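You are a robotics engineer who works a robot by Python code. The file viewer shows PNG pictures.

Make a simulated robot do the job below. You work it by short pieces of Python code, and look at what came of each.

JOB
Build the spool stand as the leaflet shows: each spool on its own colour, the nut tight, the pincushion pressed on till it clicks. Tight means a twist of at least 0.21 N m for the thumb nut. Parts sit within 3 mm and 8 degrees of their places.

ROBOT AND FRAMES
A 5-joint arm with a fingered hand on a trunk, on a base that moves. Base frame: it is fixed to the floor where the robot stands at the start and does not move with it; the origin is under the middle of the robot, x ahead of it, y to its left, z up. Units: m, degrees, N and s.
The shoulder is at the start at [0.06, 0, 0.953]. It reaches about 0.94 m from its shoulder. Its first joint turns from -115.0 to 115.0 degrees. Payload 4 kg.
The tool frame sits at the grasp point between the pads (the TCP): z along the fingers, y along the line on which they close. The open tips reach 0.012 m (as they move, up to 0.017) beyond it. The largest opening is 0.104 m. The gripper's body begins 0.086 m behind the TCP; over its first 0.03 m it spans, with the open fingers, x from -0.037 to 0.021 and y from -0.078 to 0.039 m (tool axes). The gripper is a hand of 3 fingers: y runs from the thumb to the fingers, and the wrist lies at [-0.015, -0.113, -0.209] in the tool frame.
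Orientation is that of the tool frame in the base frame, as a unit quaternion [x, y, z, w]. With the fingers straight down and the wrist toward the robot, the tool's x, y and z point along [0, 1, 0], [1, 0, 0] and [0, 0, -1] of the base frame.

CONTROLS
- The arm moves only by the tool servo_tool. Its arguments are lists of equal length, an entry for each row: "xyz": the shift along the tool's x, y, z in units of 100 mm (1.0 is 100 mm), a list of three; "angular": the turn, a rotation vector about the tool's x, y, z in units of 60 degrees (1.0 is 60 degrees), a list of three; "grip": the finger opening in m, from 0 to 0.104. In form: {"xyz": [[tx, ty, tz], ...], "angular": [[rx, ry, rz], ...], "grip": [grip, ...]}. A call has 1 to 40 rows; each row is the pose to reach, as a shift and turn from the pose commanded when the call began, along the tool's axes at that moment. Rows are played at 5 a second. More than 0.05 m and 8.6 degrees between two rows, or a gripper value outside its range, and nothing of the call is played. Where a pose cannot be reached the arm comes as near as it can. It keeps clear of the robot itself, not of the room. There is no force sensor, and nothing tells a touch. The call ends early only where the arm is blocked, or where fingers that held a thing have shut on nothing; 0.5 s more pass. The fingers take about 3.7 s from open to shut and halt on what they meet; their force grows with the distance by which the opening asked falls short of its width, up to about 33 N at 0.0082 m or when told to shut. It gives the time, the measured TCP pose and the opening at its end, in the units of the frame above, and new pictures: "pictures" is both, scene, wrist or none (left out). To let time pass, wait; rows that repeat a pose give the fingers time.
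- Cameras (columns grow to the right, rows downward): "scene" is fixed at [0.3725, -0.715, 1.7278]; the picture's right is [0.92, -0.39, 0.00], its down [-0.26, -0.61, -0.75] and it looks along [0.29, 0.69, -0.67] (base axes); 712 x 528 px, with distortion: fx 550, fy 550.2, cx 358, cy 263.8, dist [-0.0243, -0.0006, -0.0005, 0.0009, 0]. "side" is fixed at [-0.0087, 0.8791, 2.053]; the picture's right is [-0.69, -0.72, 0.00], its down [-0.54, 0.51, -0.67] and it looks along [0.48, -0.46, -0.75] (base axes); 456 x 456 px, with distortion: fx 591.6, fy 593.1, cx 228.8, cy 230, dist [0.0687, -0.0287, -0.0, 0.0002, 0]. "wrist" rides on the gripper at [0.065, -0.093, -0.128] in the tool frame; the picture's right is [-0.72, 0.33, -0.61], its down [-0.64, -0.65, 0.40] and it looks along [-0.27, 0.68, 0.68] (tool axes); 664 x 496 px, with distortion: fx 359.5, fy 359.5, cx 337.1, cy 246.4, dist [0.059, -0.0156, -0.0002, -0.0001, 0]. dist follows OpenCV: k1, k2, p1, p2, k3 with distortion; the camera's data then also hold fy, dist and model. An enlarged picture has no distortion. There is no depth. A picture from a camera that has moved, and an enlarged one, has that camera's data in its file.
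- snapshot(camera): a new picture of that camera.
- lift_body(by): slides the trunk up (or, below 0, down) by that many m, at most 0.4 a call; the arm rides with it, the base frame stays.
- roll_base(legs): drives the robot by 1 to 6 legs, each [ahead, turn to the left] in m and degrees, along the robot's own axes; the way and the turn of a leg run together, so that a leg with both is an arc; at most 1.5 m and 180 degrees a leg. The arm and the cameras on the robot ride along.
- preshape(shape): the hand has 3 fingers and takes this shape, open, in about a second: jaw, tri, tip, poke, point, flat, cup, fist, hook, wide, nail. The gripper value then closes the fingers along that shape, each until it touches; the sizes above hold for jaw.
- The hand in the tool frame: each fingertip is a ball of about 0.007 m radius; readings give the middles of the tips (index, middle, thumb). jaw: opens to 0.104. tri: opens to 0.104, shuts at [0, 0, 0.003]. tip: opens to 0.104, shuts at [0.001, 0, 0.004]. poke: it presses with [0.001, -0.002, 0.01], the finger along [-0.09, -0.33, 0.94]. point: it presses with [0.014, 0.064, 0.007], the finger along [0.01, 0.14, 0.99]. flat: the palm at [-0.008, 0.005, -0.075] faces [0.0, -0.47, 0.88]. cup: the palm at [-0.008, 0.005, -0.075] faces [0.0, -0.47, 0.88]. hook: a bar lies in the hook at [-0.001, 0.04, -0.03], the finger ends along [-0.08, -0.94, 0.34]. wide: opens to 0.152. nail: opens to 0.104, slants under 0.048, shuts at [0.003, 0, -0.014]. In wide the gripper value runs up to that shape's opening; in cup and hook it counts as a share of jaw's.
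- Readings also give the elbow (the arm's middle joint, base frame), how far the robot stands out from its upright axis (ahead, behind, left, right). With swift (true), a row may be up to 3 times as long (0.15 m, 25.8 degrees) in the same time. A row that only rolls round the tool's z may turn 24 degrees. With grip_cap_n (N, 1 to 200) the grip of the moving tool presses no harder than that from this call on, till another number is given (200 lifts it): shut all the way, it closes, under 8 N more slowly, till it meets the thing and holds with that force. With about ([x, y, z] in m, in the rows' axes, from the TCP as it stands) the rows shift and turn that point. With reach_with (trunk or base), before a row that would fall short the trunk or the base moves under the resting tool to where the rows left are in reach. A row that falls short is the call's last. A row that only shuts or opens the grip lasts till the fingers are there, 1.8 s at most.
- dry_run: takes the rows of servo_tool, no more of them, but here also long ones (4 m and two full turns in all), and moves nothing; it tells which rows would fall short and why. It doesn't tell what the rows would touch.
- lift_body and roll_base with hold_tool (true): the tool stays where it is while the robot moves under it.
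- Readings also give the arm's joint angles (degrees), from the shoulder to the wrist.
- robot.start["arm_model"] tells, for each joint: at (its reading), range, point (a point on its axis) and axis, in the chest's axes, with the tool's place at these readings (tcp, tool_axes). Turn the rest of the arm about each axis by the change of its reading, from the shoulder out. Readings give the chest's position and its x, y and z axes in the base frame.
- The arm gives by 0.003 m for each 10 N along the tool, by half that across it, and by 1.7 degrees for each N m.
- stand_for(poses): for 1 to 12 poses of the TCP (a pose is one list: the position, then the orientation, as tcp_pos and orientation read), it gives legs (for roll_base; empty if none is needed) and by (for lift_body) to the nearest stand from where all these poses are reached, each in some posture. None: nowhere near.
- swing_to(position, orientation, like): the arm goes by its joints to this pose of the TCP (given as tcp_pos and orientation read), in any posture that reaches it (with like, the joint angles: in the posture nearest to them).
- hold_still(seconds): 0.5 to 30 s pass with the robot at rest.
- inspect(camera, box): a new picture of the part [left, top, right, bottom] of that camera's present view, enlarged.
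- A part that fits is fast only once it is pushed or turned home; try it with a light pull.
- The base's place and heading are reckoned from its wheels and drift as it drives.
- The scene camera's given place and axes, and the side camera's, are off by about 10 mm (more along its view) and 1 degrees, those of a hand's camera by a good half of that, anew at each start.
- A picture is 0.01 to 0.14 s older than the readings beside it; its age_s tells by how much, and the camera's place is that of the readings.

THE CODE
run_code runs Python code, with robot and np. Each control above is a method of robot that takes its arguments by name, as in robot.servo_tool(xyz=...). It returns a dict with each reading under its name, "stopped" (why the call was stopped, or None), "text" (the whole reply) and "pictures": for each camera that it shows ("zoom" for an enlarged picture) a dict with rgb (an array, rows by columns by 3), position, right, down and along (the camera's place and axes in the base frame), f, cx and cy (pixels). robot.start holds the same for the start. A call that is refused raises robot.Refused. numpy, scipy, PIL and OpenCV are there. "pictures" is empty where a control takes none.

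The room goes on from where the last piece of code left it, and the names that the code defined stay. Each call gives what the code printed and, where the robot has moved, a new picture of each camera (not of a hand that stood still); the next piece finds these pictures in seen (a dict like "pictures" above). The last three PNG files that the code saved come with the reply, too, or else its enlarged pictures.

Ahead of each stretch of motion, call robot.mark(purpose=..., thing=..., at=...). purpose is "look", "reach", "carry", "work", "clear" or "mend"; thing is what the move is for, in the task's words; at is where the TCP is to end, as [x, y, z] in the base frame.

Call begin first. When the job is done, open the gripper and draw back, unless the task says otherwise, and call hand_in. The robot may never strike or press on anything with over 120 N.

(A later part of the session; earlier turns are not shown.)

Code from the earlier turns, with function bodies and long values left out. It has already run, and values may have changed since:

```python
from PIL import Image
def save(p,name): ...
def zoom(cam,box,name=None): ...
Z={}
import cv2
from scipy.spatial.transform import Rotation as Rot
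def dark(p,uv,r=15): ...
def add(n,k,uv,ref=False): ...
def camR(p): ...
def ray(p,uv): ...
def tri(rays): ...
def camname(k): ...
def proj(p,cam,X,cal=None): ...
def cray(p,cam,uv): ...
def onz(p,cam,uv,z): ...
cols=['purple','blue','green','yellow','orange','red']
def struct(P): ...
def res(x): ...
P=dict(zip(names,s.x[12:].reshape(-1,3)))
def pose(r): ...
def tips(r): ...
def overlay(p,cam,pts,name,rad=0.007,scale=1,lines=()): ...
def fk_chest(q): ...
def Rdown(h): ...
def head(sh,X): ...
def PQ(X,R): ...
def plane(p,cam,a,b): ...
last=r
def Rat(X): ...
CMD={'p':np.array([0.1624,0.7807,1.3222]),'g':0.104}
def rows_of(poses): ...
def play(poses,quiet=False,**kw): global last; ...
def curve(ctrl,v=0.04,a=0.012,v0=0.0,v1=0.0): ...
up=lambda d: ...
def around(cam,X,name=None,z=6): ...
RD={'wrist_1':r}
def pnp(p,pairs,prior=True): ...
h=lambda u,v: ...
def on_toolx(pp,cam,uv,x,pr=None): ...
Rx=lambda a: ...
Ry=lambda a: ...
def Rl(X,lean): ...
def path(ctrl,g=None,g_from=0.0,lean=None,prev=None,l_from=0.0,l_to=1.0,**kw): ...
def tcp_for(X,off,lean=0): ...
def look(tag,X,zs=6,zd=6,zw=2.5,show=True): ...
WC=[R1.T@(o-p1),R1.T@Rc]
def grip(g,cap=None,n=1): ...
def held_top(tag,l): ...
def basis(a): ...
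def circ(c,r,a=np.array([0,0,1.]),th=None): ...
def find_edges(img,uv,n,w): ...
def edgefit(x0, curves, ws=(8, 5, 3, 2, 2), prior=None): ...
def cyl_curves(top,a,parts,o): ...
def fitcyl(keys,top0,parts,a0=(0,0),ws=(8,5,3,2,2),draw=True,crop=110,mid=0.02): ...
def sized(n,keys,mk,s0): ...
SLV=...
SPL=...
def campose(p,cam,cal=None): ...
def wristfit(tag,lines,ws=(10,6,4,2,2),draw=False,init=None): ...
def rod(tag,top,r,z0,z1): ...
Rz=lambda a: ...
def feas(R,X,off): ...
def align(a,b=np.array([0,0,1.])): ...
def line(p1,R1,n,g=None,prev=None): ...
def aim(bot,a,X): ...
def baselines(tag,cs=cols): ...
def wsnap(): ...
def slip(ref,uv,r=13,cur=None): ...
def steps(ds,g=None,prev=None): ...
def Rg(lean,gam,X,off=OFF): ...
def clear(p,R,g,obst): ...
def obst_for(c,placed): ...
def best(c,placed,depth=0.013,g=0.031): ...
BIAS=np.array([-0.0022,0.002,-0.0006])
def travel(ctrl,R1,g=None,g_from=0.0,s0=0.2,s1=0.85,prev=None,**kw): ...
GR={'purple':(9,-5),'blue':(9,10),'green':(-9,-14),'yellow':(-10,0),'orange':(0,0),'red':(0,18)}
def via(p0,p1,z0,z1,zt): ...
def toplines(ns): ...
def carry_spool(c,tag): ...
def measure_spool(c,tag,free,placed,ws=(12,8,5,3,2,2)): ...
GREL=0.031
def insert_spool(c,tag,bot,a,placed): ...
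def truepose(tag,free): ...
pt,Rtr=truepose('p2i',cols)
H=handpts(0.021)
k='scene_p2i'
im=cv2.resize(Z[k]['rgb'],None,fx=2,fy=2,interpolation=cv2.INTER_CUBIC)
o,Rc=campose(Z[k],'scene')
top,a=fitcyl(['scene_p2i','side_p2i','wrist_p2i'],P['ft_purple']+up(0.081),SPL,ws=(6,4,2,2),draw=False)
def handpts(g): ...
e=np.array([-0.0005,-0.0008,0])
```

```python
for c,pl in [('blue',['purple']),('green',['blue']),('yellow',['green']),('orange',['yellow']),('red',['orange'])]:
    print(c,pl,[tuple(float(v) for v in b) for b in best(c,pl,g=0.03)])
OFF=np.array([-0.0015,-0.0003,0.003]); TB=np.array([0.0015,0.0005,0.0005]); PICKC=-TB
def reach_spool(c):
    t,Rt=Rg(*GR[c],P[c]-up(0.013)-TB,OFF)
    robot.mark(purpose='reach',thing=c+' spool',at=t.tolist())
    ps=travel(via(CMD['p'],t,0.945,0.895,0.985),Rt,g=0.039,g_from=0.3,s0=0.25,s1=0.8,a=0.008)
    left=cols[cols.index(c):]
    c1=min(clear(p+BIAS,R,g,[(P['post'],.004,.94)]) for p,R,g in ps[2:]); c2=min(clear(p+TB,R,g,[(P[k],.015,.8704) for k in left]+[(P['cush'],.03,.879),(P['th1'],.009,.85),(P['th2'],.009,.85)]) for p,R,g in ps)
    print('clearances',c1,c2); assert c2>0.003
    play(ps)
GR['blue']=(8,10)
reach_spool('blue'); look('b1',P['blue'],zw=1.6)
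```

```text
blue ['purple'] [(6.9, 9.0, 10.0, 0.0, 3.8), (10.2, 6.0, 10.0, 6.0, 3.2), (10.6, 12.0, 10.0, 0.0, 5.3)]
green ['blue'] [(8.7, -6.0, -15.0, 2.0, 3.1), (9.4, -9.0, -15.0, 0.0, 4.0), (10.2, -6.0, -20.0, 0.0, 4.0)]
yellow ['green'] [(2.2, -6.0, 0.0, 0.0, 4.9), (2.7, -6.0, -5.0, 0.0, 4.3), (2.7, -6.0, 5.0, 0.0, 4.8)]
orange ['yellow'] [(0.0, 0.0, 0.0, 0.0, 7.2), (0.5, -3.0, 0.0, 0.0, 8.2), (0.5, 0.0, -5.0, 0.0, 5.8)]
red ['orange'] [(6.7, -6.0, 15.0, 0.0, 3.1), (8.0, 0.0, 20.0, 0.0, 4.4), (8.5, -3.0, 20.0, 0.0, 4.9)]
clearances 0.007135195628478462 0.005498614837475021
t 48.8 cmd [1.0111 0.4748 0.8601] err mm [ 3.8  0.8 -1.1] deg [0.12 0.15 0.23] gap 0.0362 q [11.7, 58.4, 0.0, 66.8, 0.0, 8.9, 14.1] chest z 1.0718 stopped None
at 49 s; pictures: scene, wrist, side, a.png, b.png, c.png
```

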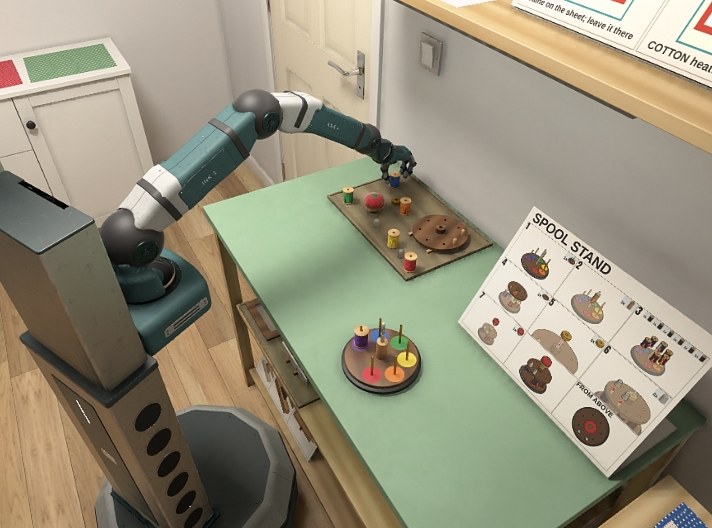

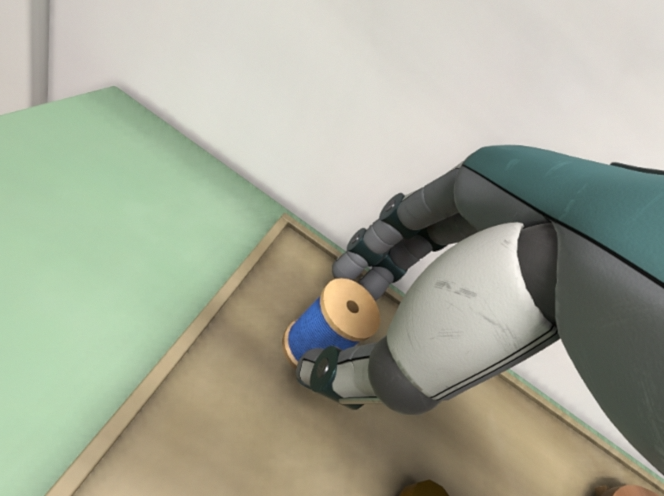

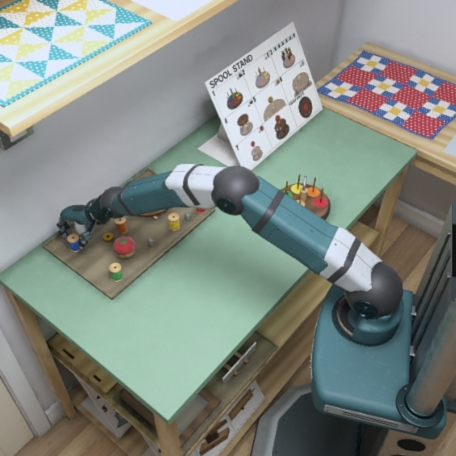

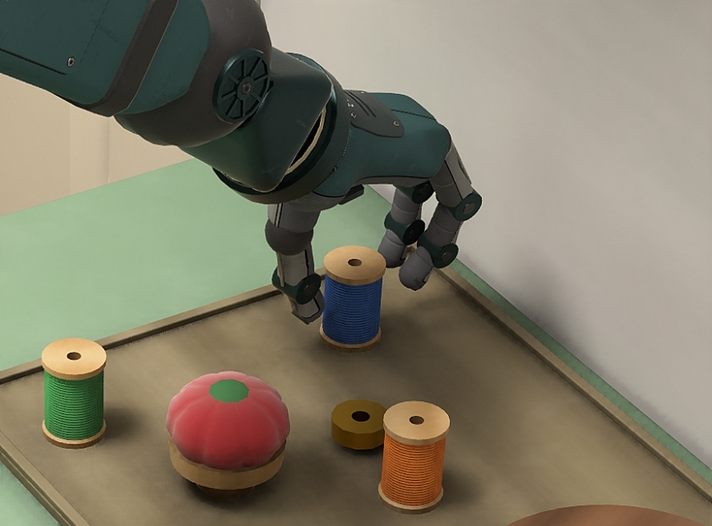

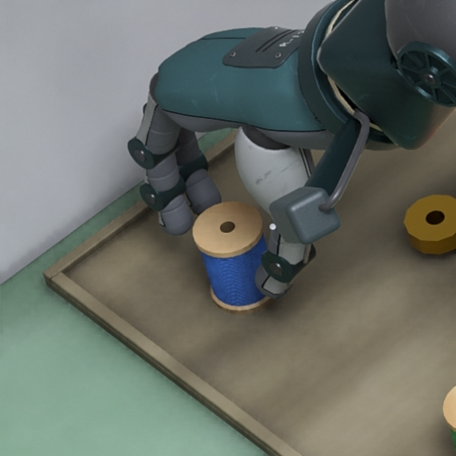

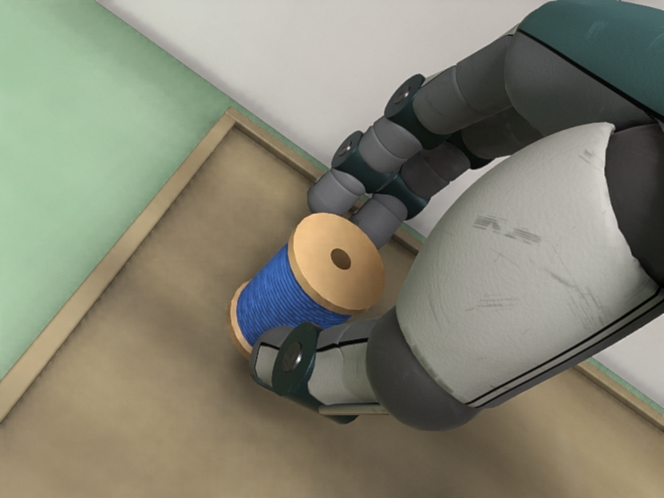

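```python
def wristT(tag,linesf,b0,ws=(10,6,4,2,2)):
    c=RD[tag][0]; p=Z['wrist_'+tag]; pf=Z['wrist_f'+tag]; o0,R0=c['p']+b0+c['R']@WC[0],c['R']@WC[1]
    def curves(x):
        p['pose']=pf['pose']=(o0+x,R0); return [(p,proj(p,'wrist',L)) for L in linesf(o0+x)]
    x=edgefit(np.zeros(3),curves,ws,prior=np.array([.004]*3)); curves(x); print('true-cmd',((b0+x)*1000).round(1)); return b0+x
UP=np.array([0,0,1.])
wristT('b1',lambda o:cyl_curves(P['blue'],UP,SPL,o),TB)
wristT('p1',lambda o:cyl_curves(P['blue'],UP,SPL,o)+cyl_curves(P['purple'],UP,SPL,o),TB)
wristT('s1',lambda o:cyl_curves(P['sleeve'],UP,SLV,o)+cyl_curves(P['purple'],UP,SPL,o),TB)
BIAS=np.array([-0.0012,0.0015,0.0005])
def carry_spool(c,tag):
    grip(0.0,10,n=2)
    off=CMD['R'].T@(P[c]-up(0.042)-CMD['p']-TB)
    X=np.r_[P['ft_'+c][:2],0.8995+0.008]-BIAS
    t,Rt=feas(CMD['R'],X,off)
    robot.mark(purpose='carry',thing=c+' spool',at=(t-up(0.062)).tolist())
    ps=travel(via(CMD['p'],t,0.915,t[2]+0.02,1.0),Rt,a=0.009)
    for p,R,g in ps:
        b=p+R@off+BIAS
        assert b[2]>0.95 or np.hypot(*(b-P['post'])[:2])>0.035
    print('hand-post',min(clear(p+BIAS,R,0.022,[(P['post'],.004,.94)]) for p,R,g in ps))
    r=play(ps); print(r['fingertips'])
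    look(tag,X+up(0.012),zw=1.6)
carry_spool('blue','b2')
bot,a=measure_spool('blue','b2',cols[1:],[])
```

```text
edgefit n 158 inl 149 med 0.01
true-cmd [ 3.   0.5 -0.6]
edgefit n 368 inl 321 med 0.25
true-cmd [ 3.2 -1.5  0.9]
edgefit n 252 inl 220 med 0.25
true-cmd [ 1.7 -0.9  0.8]
t 50.8 cmd [1.0111 0.4748 0.8601] err mm [ 2.7 -0.6  0.7] deg [0.12 0.15 0.23] gap 0.0203 q [11.8, 58.3, 0.0, 67.0, 0.0, 8.9, 14.1] chest z 1.0718 stopped None
[[0.0058, 0.0175, 0.0037], [-0.0112, 0.0154, 0.003], [0.0, -0.0211, 0.0025]]
hand-post 0.02487735892090671
t 56.6 cmd [ 0.7268 -0.0386  0.9392] err mm [ 4.2  0.4 -1. ] deg [ 0.19  0.23 -0.21] gap 0.0211 q [62.5, 10.5, 0.0, 136.0, 0.0, -12.4, 14.0] chest z 1.0718 stopped None
[[0.0058, 0.0175, 0.0037], [-0.0112, 0.0154, 0.003], [-0.0014, -0.0199, 0.0034]]
edgefit n 520 inl 430 med 0.25
wrist shift mm [ 2.8  1.1 -2. ] deg [ 0.08  0.18 -0.29]
edgefit n 492 inl 323 med 0.51
axis [-0.013   0.0347  0.9993] bot-pin mm [3.1 1.3 8.6]
at 57 s; pictures: scene, wrist, side, b.png, c.png, fit.png
```

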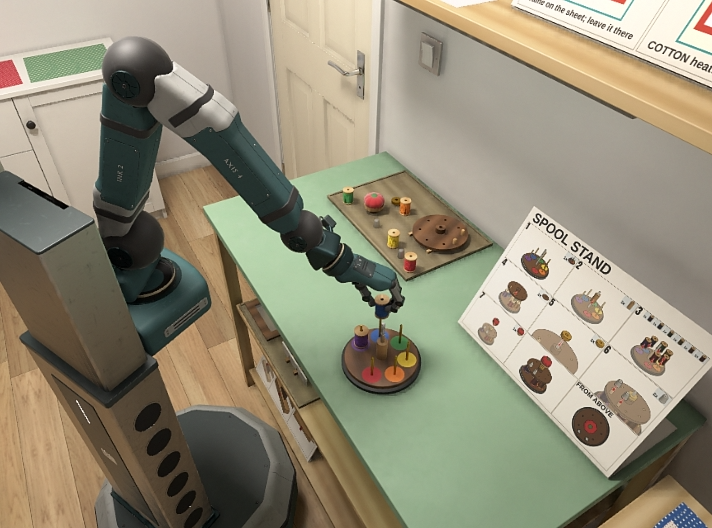

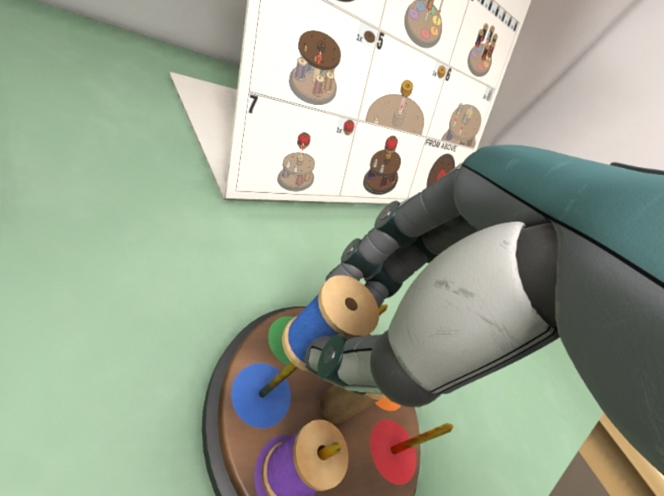

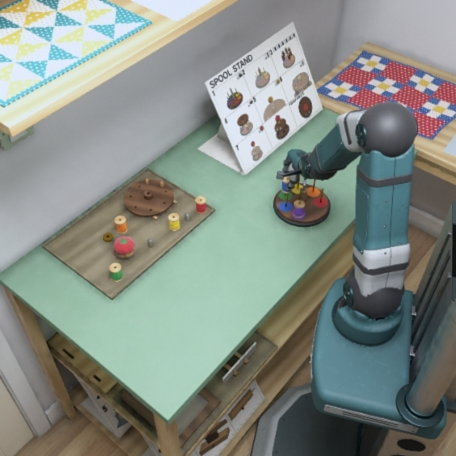

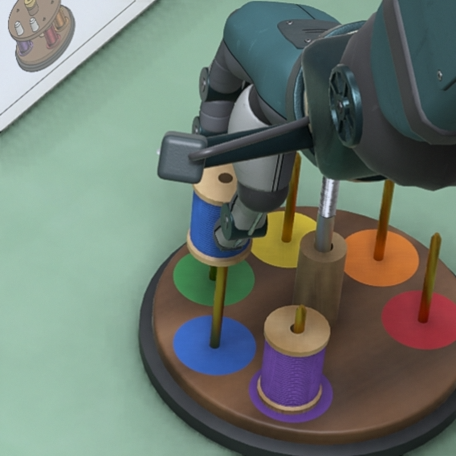

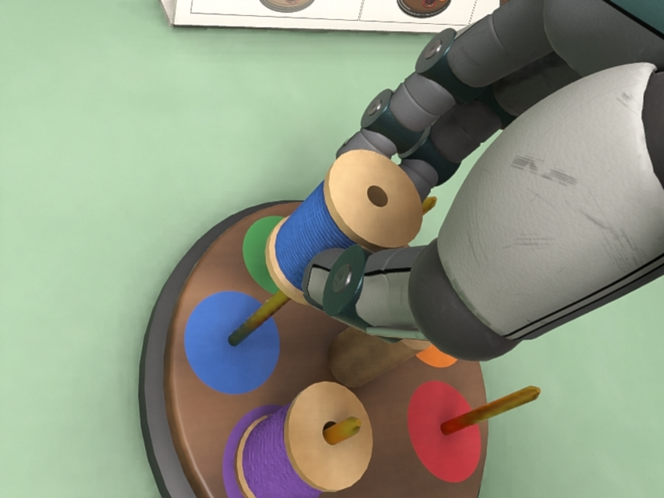

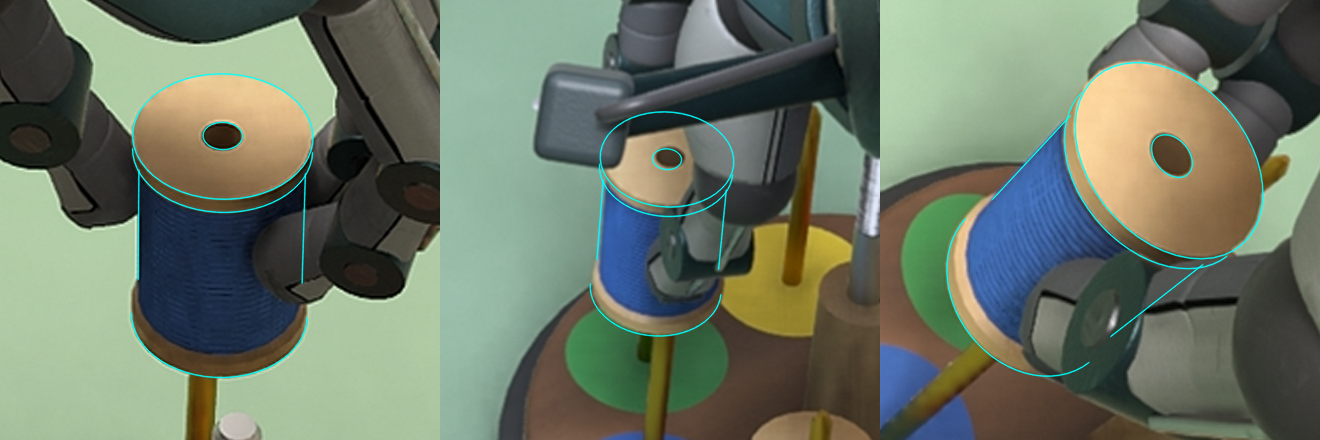

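```python
def insert_spool(c,tag,bot,a,placed,thr=0.002):
    X=np.r_[P['ft_'+c][:2],0.8995+0.002]
    p1,R1=aim(bot,a,X); pf=Z['wrist_f'+tag]; top=bot+a*0.042
    o,Rc=pf['pose']; d=o-top; d[2]=0; uv=proj(pf,'wrist',top+0.015*d/np.linalg.norm(d))
    ptrue=o-Rc@WC[1].T@WC[0]; b=ptrue-CMD['p']; print('bias',(b*1000).round(1))
    full=X[2]-0.8427
    for drop in np.arange(0.001,0.04,0.001):
        cl=min(clear(p1+b-up(full-drop-u),R1,GREL,obst_for(c,placed)) for u in (0,.01,.02))
        if cl>thr: break
    print('gap left',drop,'clear',cl)
    ps=steps([up(-0.002),up(-0.005),up(-0.010)],prev=line(p1,R1,3))
    play(ps); ok=False
    if slip(pf,uv,r=11)<4:
        play(steps(curve([[0,0,0],[0,0,-(full-drop-0.010)]],v=0.012,a=0.005))); ok=slip(pf,uv,r=11)<5
    look(tag+'i',P['ft_'+c]+up(0.04),zw=1.6); return b
BIAS=insert_spool('blue','b2',bot,a,['purple'])
```

```text
bias [ 1.6  2.  -1. ]
gap left 0.017 clear 0.002151607579621885
t 58.3 cmd [ 0.724  -0.041   0.9225] err mm [1.6 0.2 0.3] deg [ 0.09  0.02 -0.2 ] gap 0.0211 q [63.2, 12.6, 0.0, 135.8, 0.0, -12.8, 15.7] chest z 1.0718 stopped None
slip px 1 1 0.99
t 60.0 cmd [ 0.724  -0.041   0.8907] err mm [ 2.5 -0.3 -0.4] deg [ 0.09  0.02 -0.2 ] gap 0.0198 q [63.3, 17.9, 0.0, 136.3, 0.0, -18.5, 15.7] chest z 1.0718 stopped None
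slip px -2 -3 0.99
at 60 s; pictures: scene, wrist, side, a.png, b.png, c.png
```

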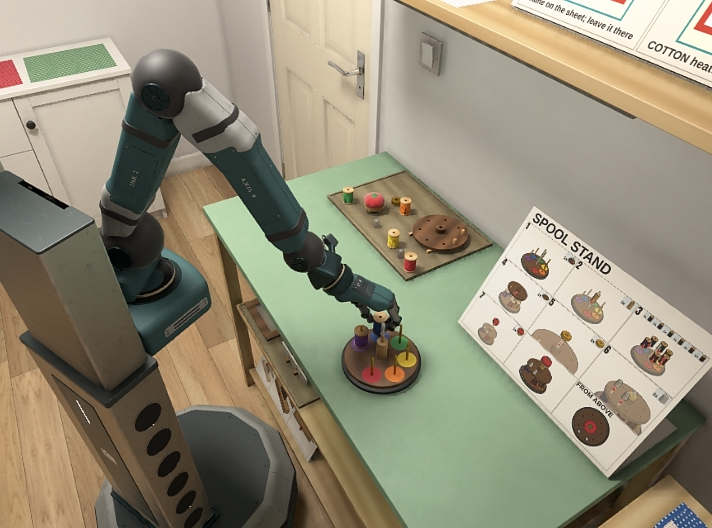

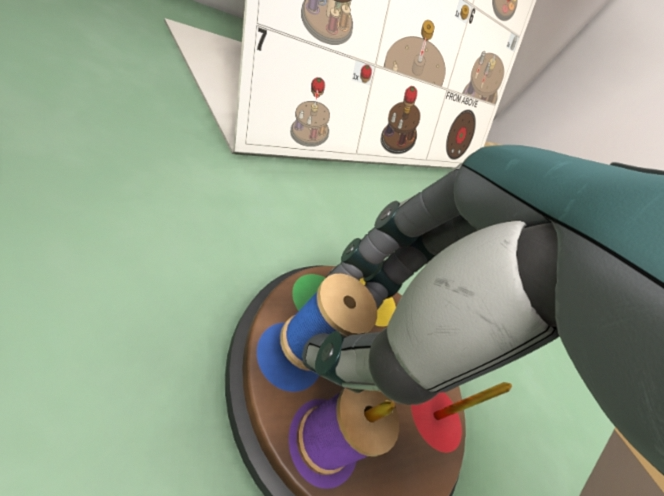

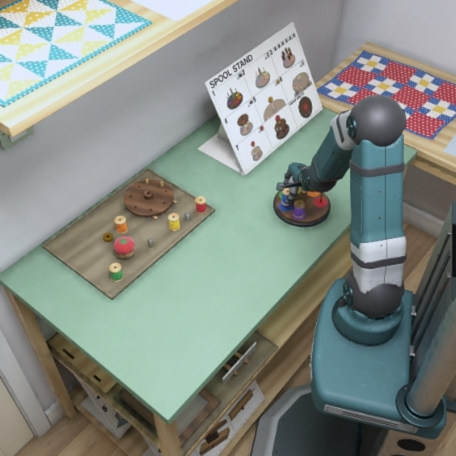

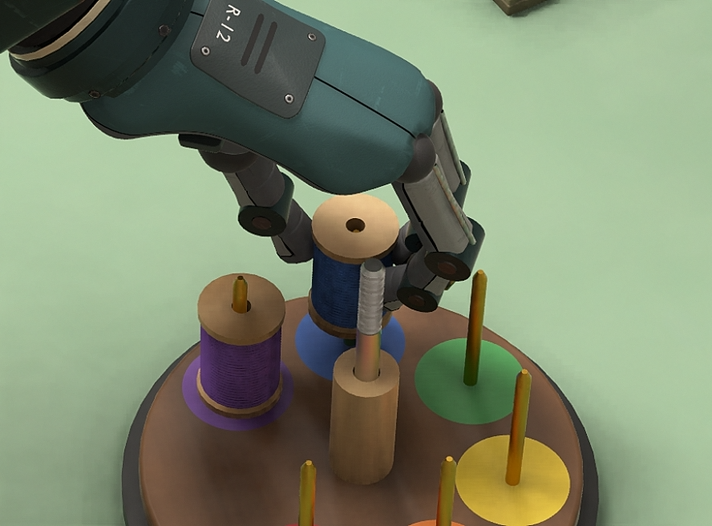

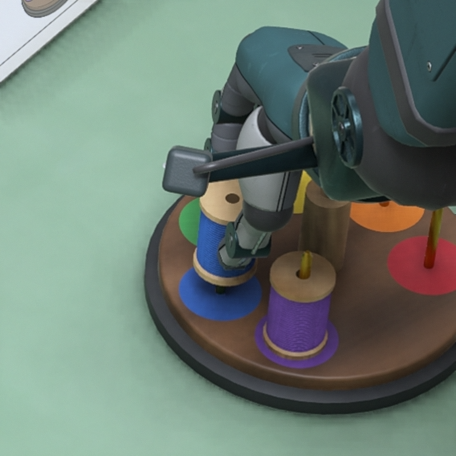

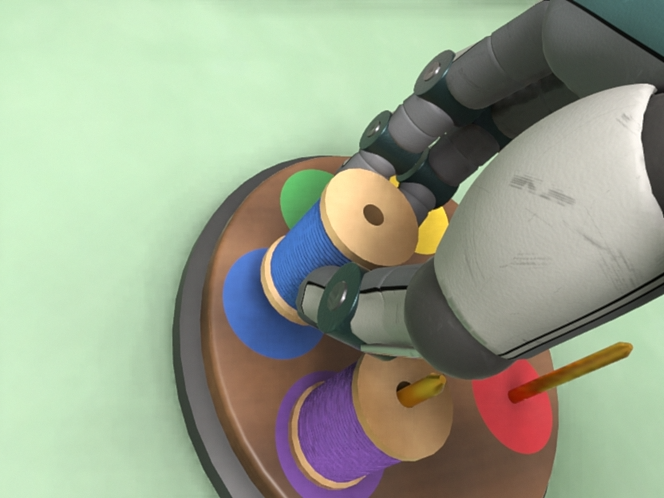

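```python
def release(c):
    robot.mark(purpose='clear',thing=c+' spool',at=np.r_[CMD['p'][:2],0.96].tolist()); grip(GREL)
    Z['scene_rel'+c]=around('scene',P['post']-up(0.06))
release('blue')
TB=np.array([0.003,-0.0003,0.0]); GR['green']=(-9,-15)
reach_spool('green'); look('g1',P['green'],zw=1.6); b=wristT('g1',lambda o:cyl_curves(P['green'],UP,SPL,o),TB)
```

```text
t 61.4 cmd [ 0.724  -0.041   0.8907] err mm [ 2.3 -0.7 -0.8] deg [ 0.09  0.02 -0.2 ] gap 0.0297 q [63.3, 18.0, 0.0, 136.2, 0.0, -18.6, 15.7] chest z 1.0718 stopped None
[[0.0057, 0.0228, 0.0037], [-0.0109, 0.0222, 0.004], [-0.0002, -0.0231, 0.0031]]
clearances 0.021408355458382974 0.005264143902689057
Traceback (most recent call last):
  File "code35", line 7, in <module>
    reach_spool('green'); look('g1',P['green'],zw=1.6); b=wristT('g1',lambda o:cyl_curves(P['green'],UP,SPL,o),TB)
    ~~~~~~~~~~~^^^^^^^^^
  File "code32", line 12, in reach_spool
    play(ps)
    ~~~~^^^^
  File "code12", line 17, in play
    r=robot.servo_tool(**rows_of(ch),**kw); last=r
Refused: row 10 steps farther than a row can; nothing moved
at 61 s; pictures: scene, wrist, side, 173_zoom.png
```

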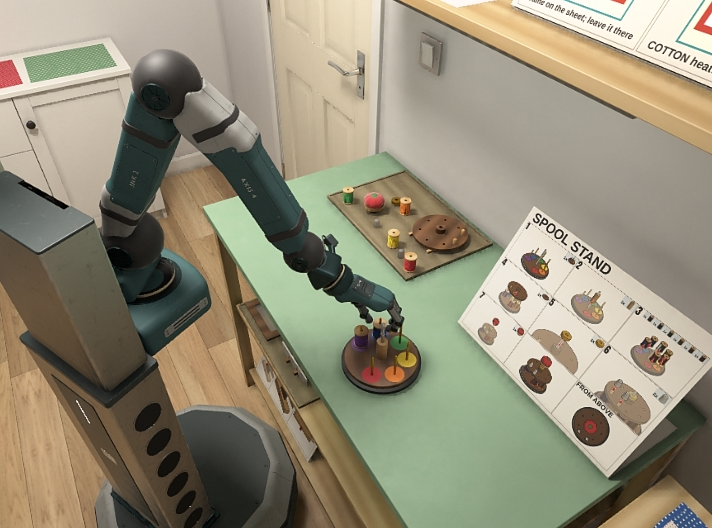

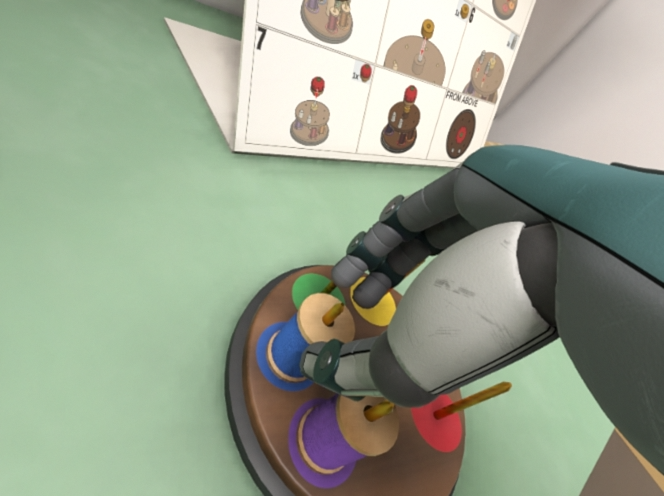

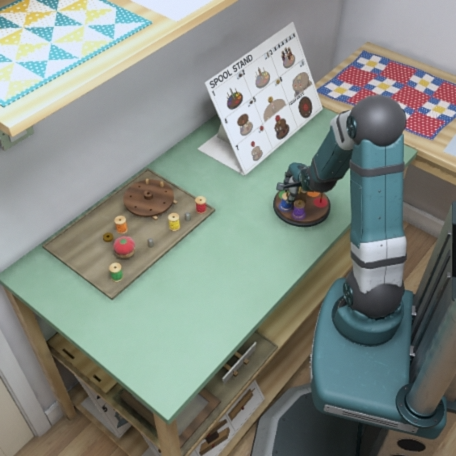

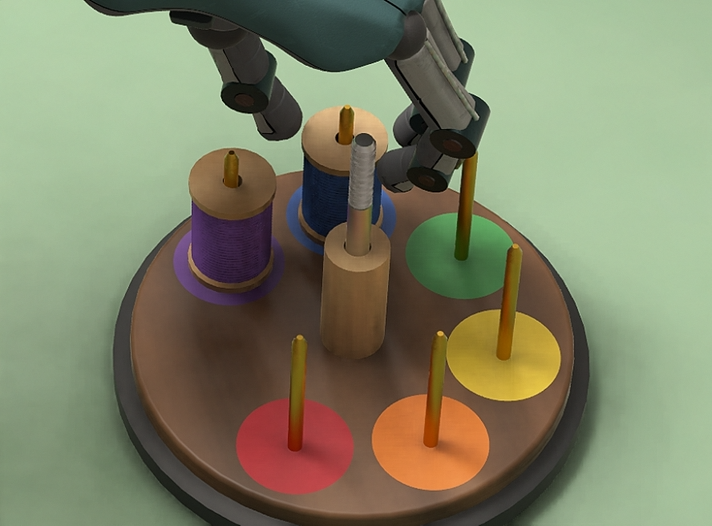

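```python
from scipy.spatial.transform import Slerp
def retime(ps,amax=7.5):
    allp=[(CMD['p'],CMD['R'],CMD['g'])]+ps
    Rs=Rot.from_matrix([R for _,R,_ in allp]); da=np.degrees((Rs[:-1].inv()*Rs[1:]).magnitude())
    if da.max()<=amax: return ps
    T=np.r_[0,np.cumsum(np.maximum(1,da/amax))]; tt=np.linspace(0,T[-1],int(np.ceil(T[-1]))+1)[1:]
    X=np.array([p for p,_,_ in allp]); Rn=Slerp(T,Rs)(np.minimum(tt,T[-1])).as_matrix()
    return [(np.array([np.interp(t,T,X[:,i]) for i in range(3)]),Rn[j],allp[min(len(T)-1,np.searchsorted(T,t-1e-9))][2]) for j,t in enumerate(tt)]
_play=play
def play(ps,**kw): return _play(retime(ps),**kw)
reach_spool('green'); look('g1',P['green'],zw=1.6); b=wristT('g1',lambda o:cyl_curves(P['green'],UP,SPL,o),TB)
```

```text
clearances 0.021408355458382974 0.005264143902689057
t 66.7 cmd [0.8532 0.4548 0.8598] err mm [ 0.3  0.3 -1.4] deg [ 0.04 -0.03  0.07] gap 0.0376 q [5.5, 40.9, 0.0, 94.2, 0.0, 13.8, -29.5] chest z 1.0718 stopped None
edgefit n 160 inl 150 med 0.02
true-cmd [ 1.8  0.7 -1.6]
at 67 s; pictures: scene, wrist, side, a.png, b.png, c.png
```

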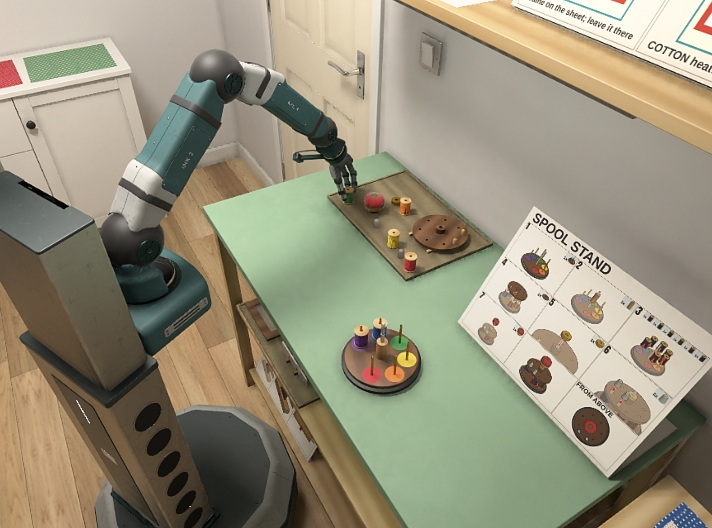

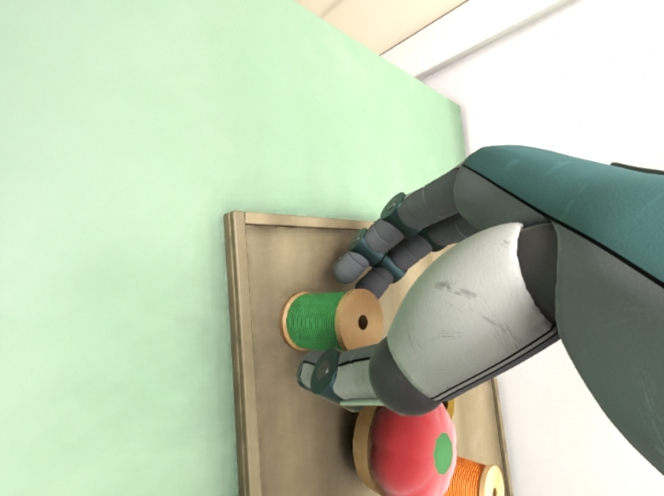

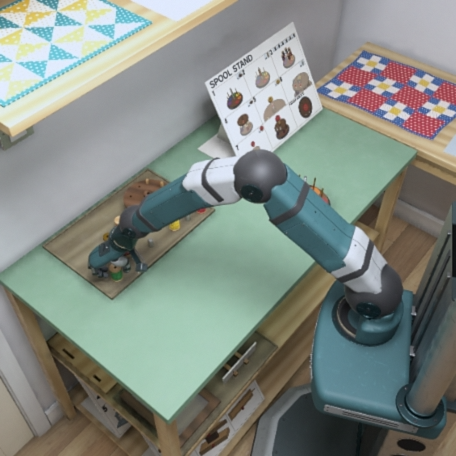

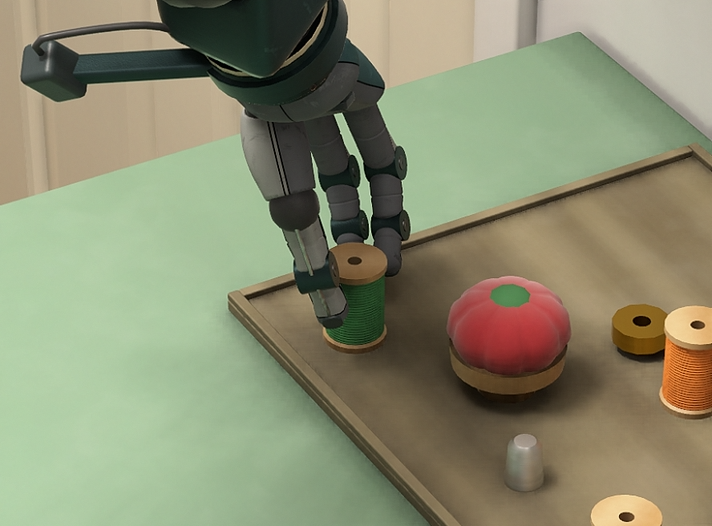

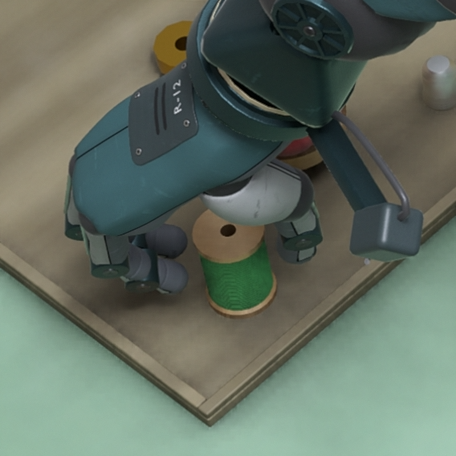

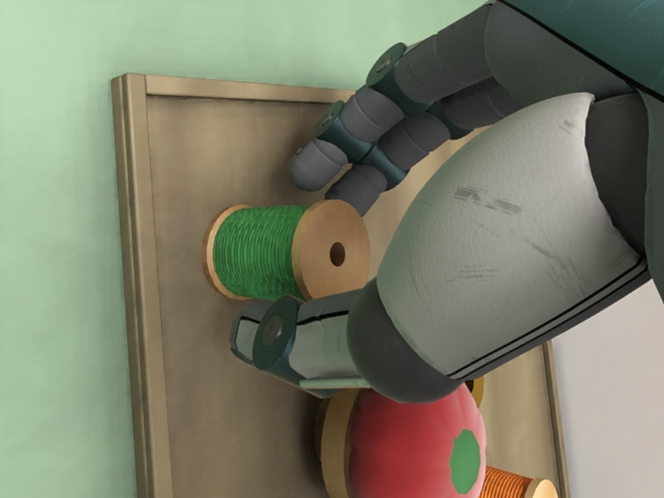

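```python
TB=b
carry_spool('green','g2')
def measure_spool(c,tag,free,placed,ws=(12,8,5,3,2,2)):
    cm=RD[tag][0]
    L=baselines(tag,free)+rod(tag,P['post'],0.004,0.004,0.045)+[circ(P['ft_'+k],0.0195) for k in placed]
    for k in placed: L+=rod(tag,P['tip_'+k],0.0024,0.004,0.012)
    wristfit(tag,L,ws=(6,4,3,2,2),init=(cm['p']+BIAS+cm['R']@WC[0],cm['R']@WC[1]))
    top,a=fitcyl(['scene_'+tag,'side_'+tag,'wrist_'+tag],np.r_[P['ft_'+c][:2],0.8995+0.05],SPL,ws=ws); bot=top-a*0.042
    print('axis',a,'bot-pin mm',((bot-np.r_[P['ft_'+c][:2],0.8995])*1000).round(1)); return bot,a
bot,a=measure_spool('green','g2',cols[2:],cols[:2])
```

```text
t 68.2 cmd [0.8532 0.4548 0.8598] err mm [ 2.3  0.1 -1.1] deg [ 0.04 -0.03  0.07] gap 0.0206 q [5.5, 40.9, 0.0, 94.2, 0.0, 13.8, -29.5] chest z 1.0719 stopped None
[[0.0064, 0.0176, 0.0038], [-0.0104, 0.0197, 0.0038], [-0.0002, -0.0177, 0.0032]]
hand-post 0.024299825019090084
t 73.0 cmd [ 0.7555 -0.0689  0.9383] err mm [2.3 1.4 1.3] deg [ 0.09  0.01 -0.41] gap 0.022 q [60.8, 18.7, 0.0, 115.7, 0.0, 14.7, -29.5] chest z 1.0718 stopped None
[[0.0061, 0.0167, 0.003], [-0.0104, 0.0197, 0.0038], [-0.0002, -0.0177, 0.0032]]
edgefit n 825 inl 662 med 0.25
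wrist shift mm [-2.7  0.1  1.9] deg [ 0.06 -0.04 -0.33]
edgefit n 473 inl 395 med 0.25
axis [ 0.0624 -0.004   0.998 ] bot-pin mm [-3.  -0.4 10.1]
at 73 s; pictures: scene, wrist, side, b.png, c.png, fit.png
```

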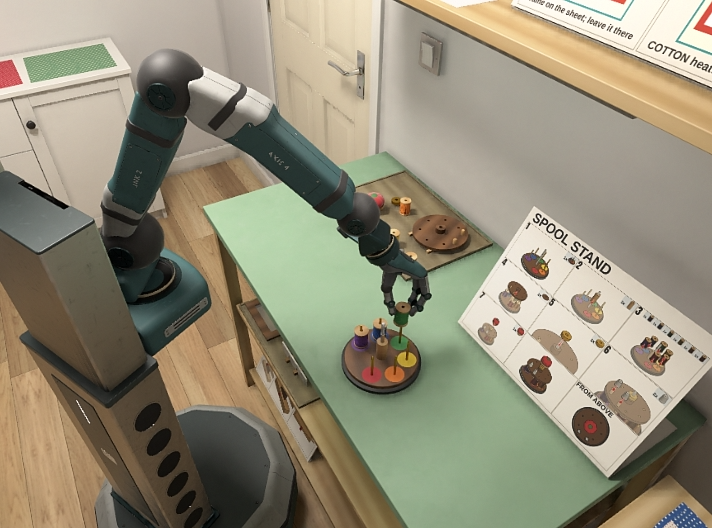

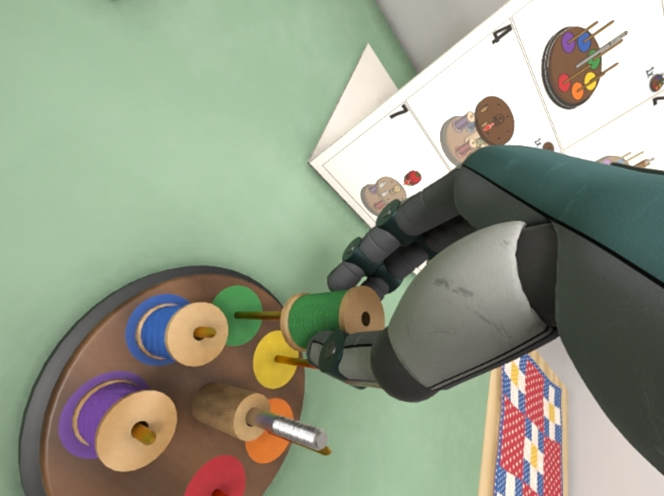

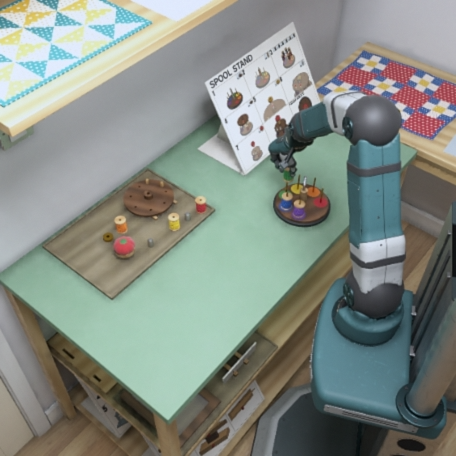

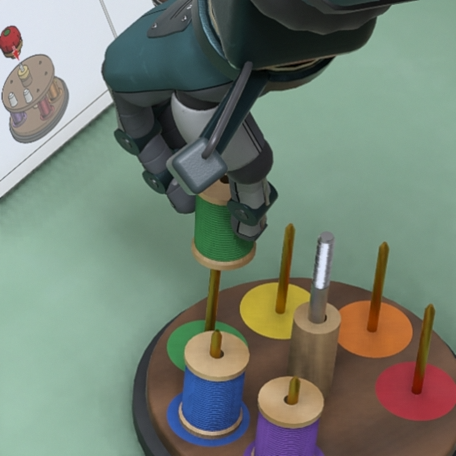

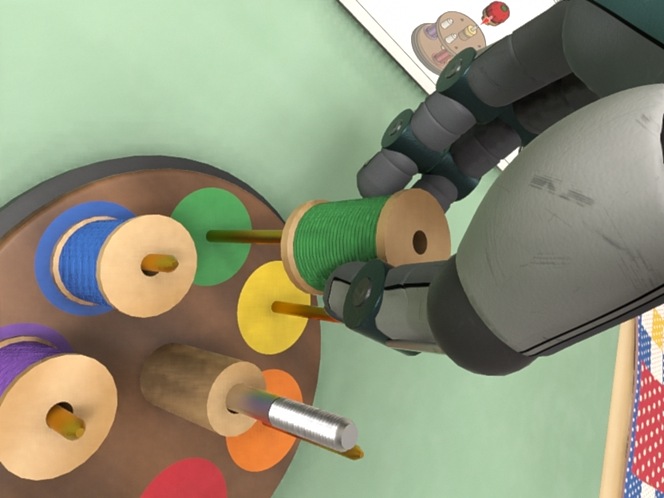

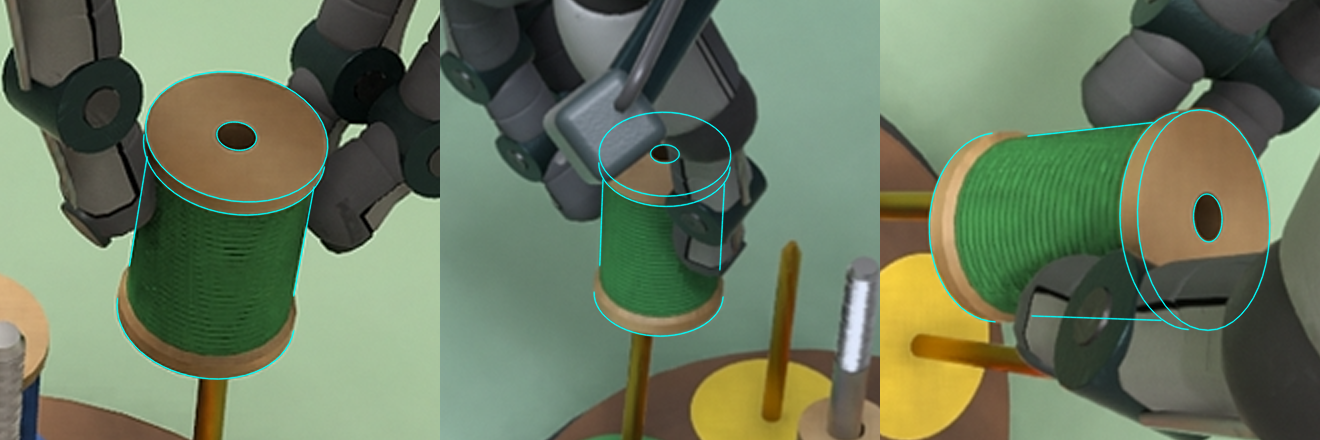

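```python
BIAS=insert_spool('green','g2',bot,a,cols[:2],thr=0.0015)
```

```text
bias [-1.   2.2  1. ]
gap left 0.006 clear 0.0016443561665046222
t 74.7 cmd [ 0.7567 -0.0684  0.9203] err mm [2.2 0.2 2.5] deg [-0.1   0.12 -0.12] gap 0.0214 q [61.0, 19.8, 0.0, 118.8, 0.0, 7.0, -26.8] chest z 1.0718 stopped None
slip px -1 -1 0.99
t 76.4 cmd [ 0.7567 -0.0684  0.8775] err mm [1.5 1.1 1.3] deg [-0.03  0.2  -0.22] gap 0.0208 q [60.9, 25.1, 0.0, 120.0, 0.0, 0.6, -26.8] chest z 1.0718 stopped None
slip px 0 -3 0.97
at 76 s; pictures: scene, wrist, side, a.png, b.png, c.png
```

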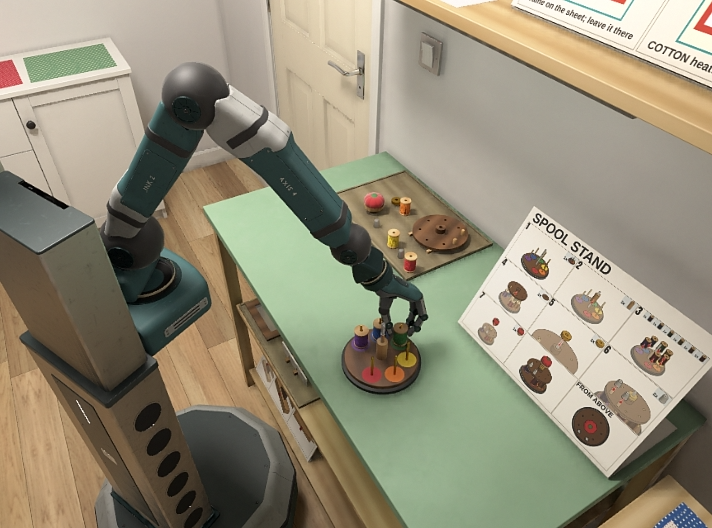

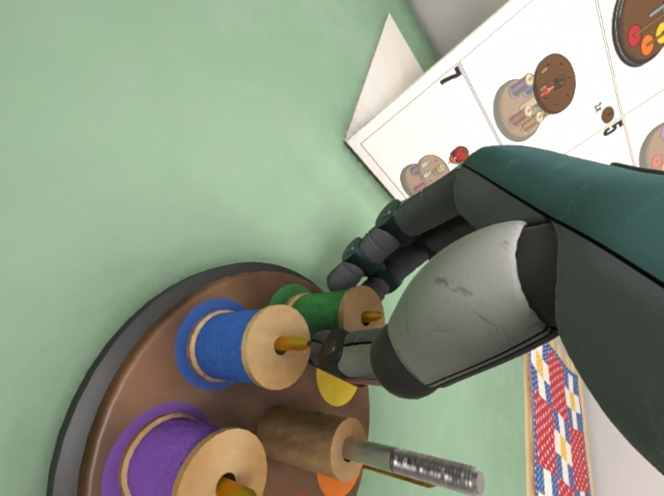

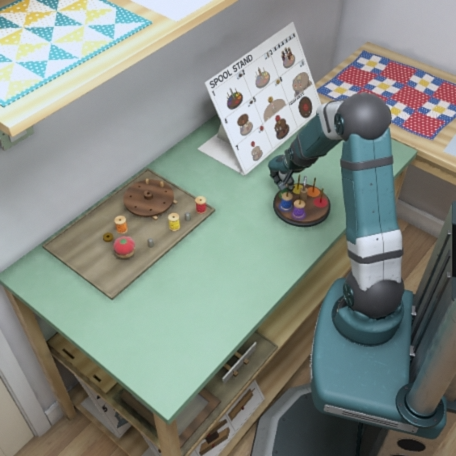

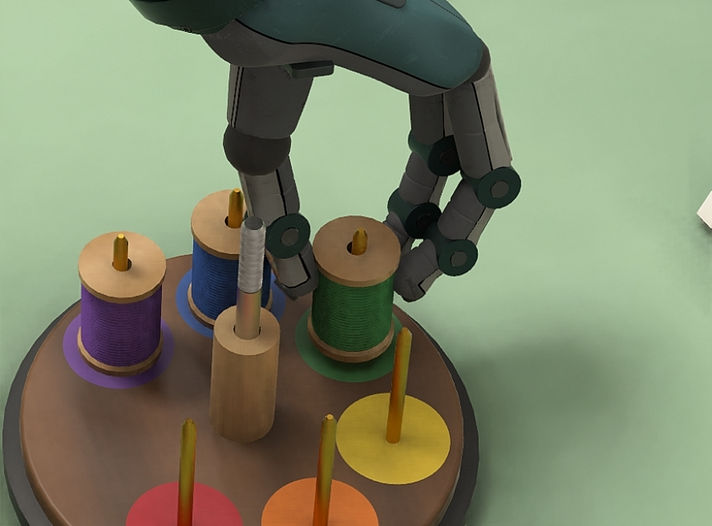

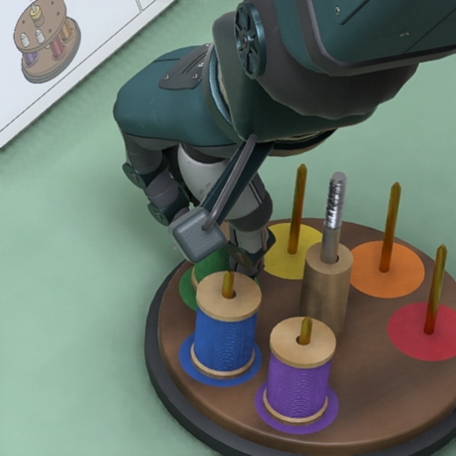

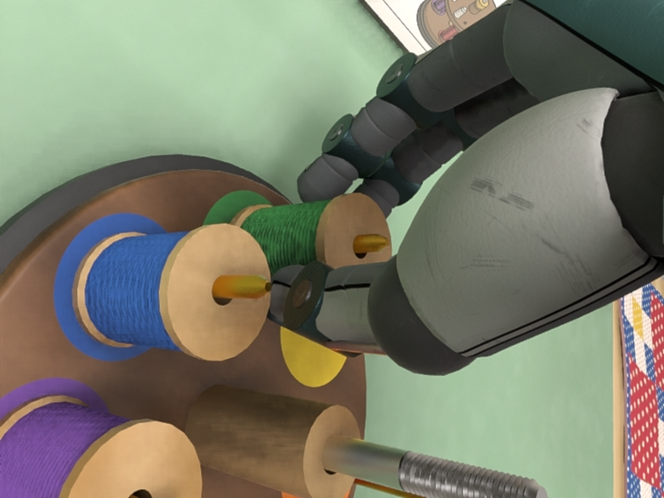

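```python
GREL=0.032
release('green'); GR['yellow']=(-9,0); TB=np.array([0.0015,0.0005,0.0003])
reach_spool('yellow'); look('y1',P['yellow'],zw=1.6); b=wristT('y1',lambda o:cyl_curves(P['yellow'],UP,SPL,o),TB)
```

```text
t 77.4 cmd [ 0.7567 -0.0684  0.8775] err mm [1.4 1.  1.8] deg [-0.1   0.12 -0.12] gap 0.0302 q [60.9, 25.1, 0.0, 120.1, 0.0, 0.5, -26.8] chest z 1.0718 stopped None
[[0.0062, 0.023, 0.0047], [-0.0105, 0.0232, 0.005], [-0.0003, -0.0245, 0.0035]]
clearances 0.020943686096734054 0.005652548094739924
t 81.5 cmd [0.8893 0.2354 0.86  ] err mm [2.6 1.6 0.1] deg [-0.07  0.   -0.21] gap 0.0367 q [28.5, 38.1, 0.0, 98.7, 0.0, 15.2, -0.1] chest z 1.0718 stopped None
edgefit n 166 inl 142 med 0.14
true-cmd [ 0.9  0.9 -0.5]
at 81 s; pictures: scene, wrist, side, a.png, b.png, c.png
```

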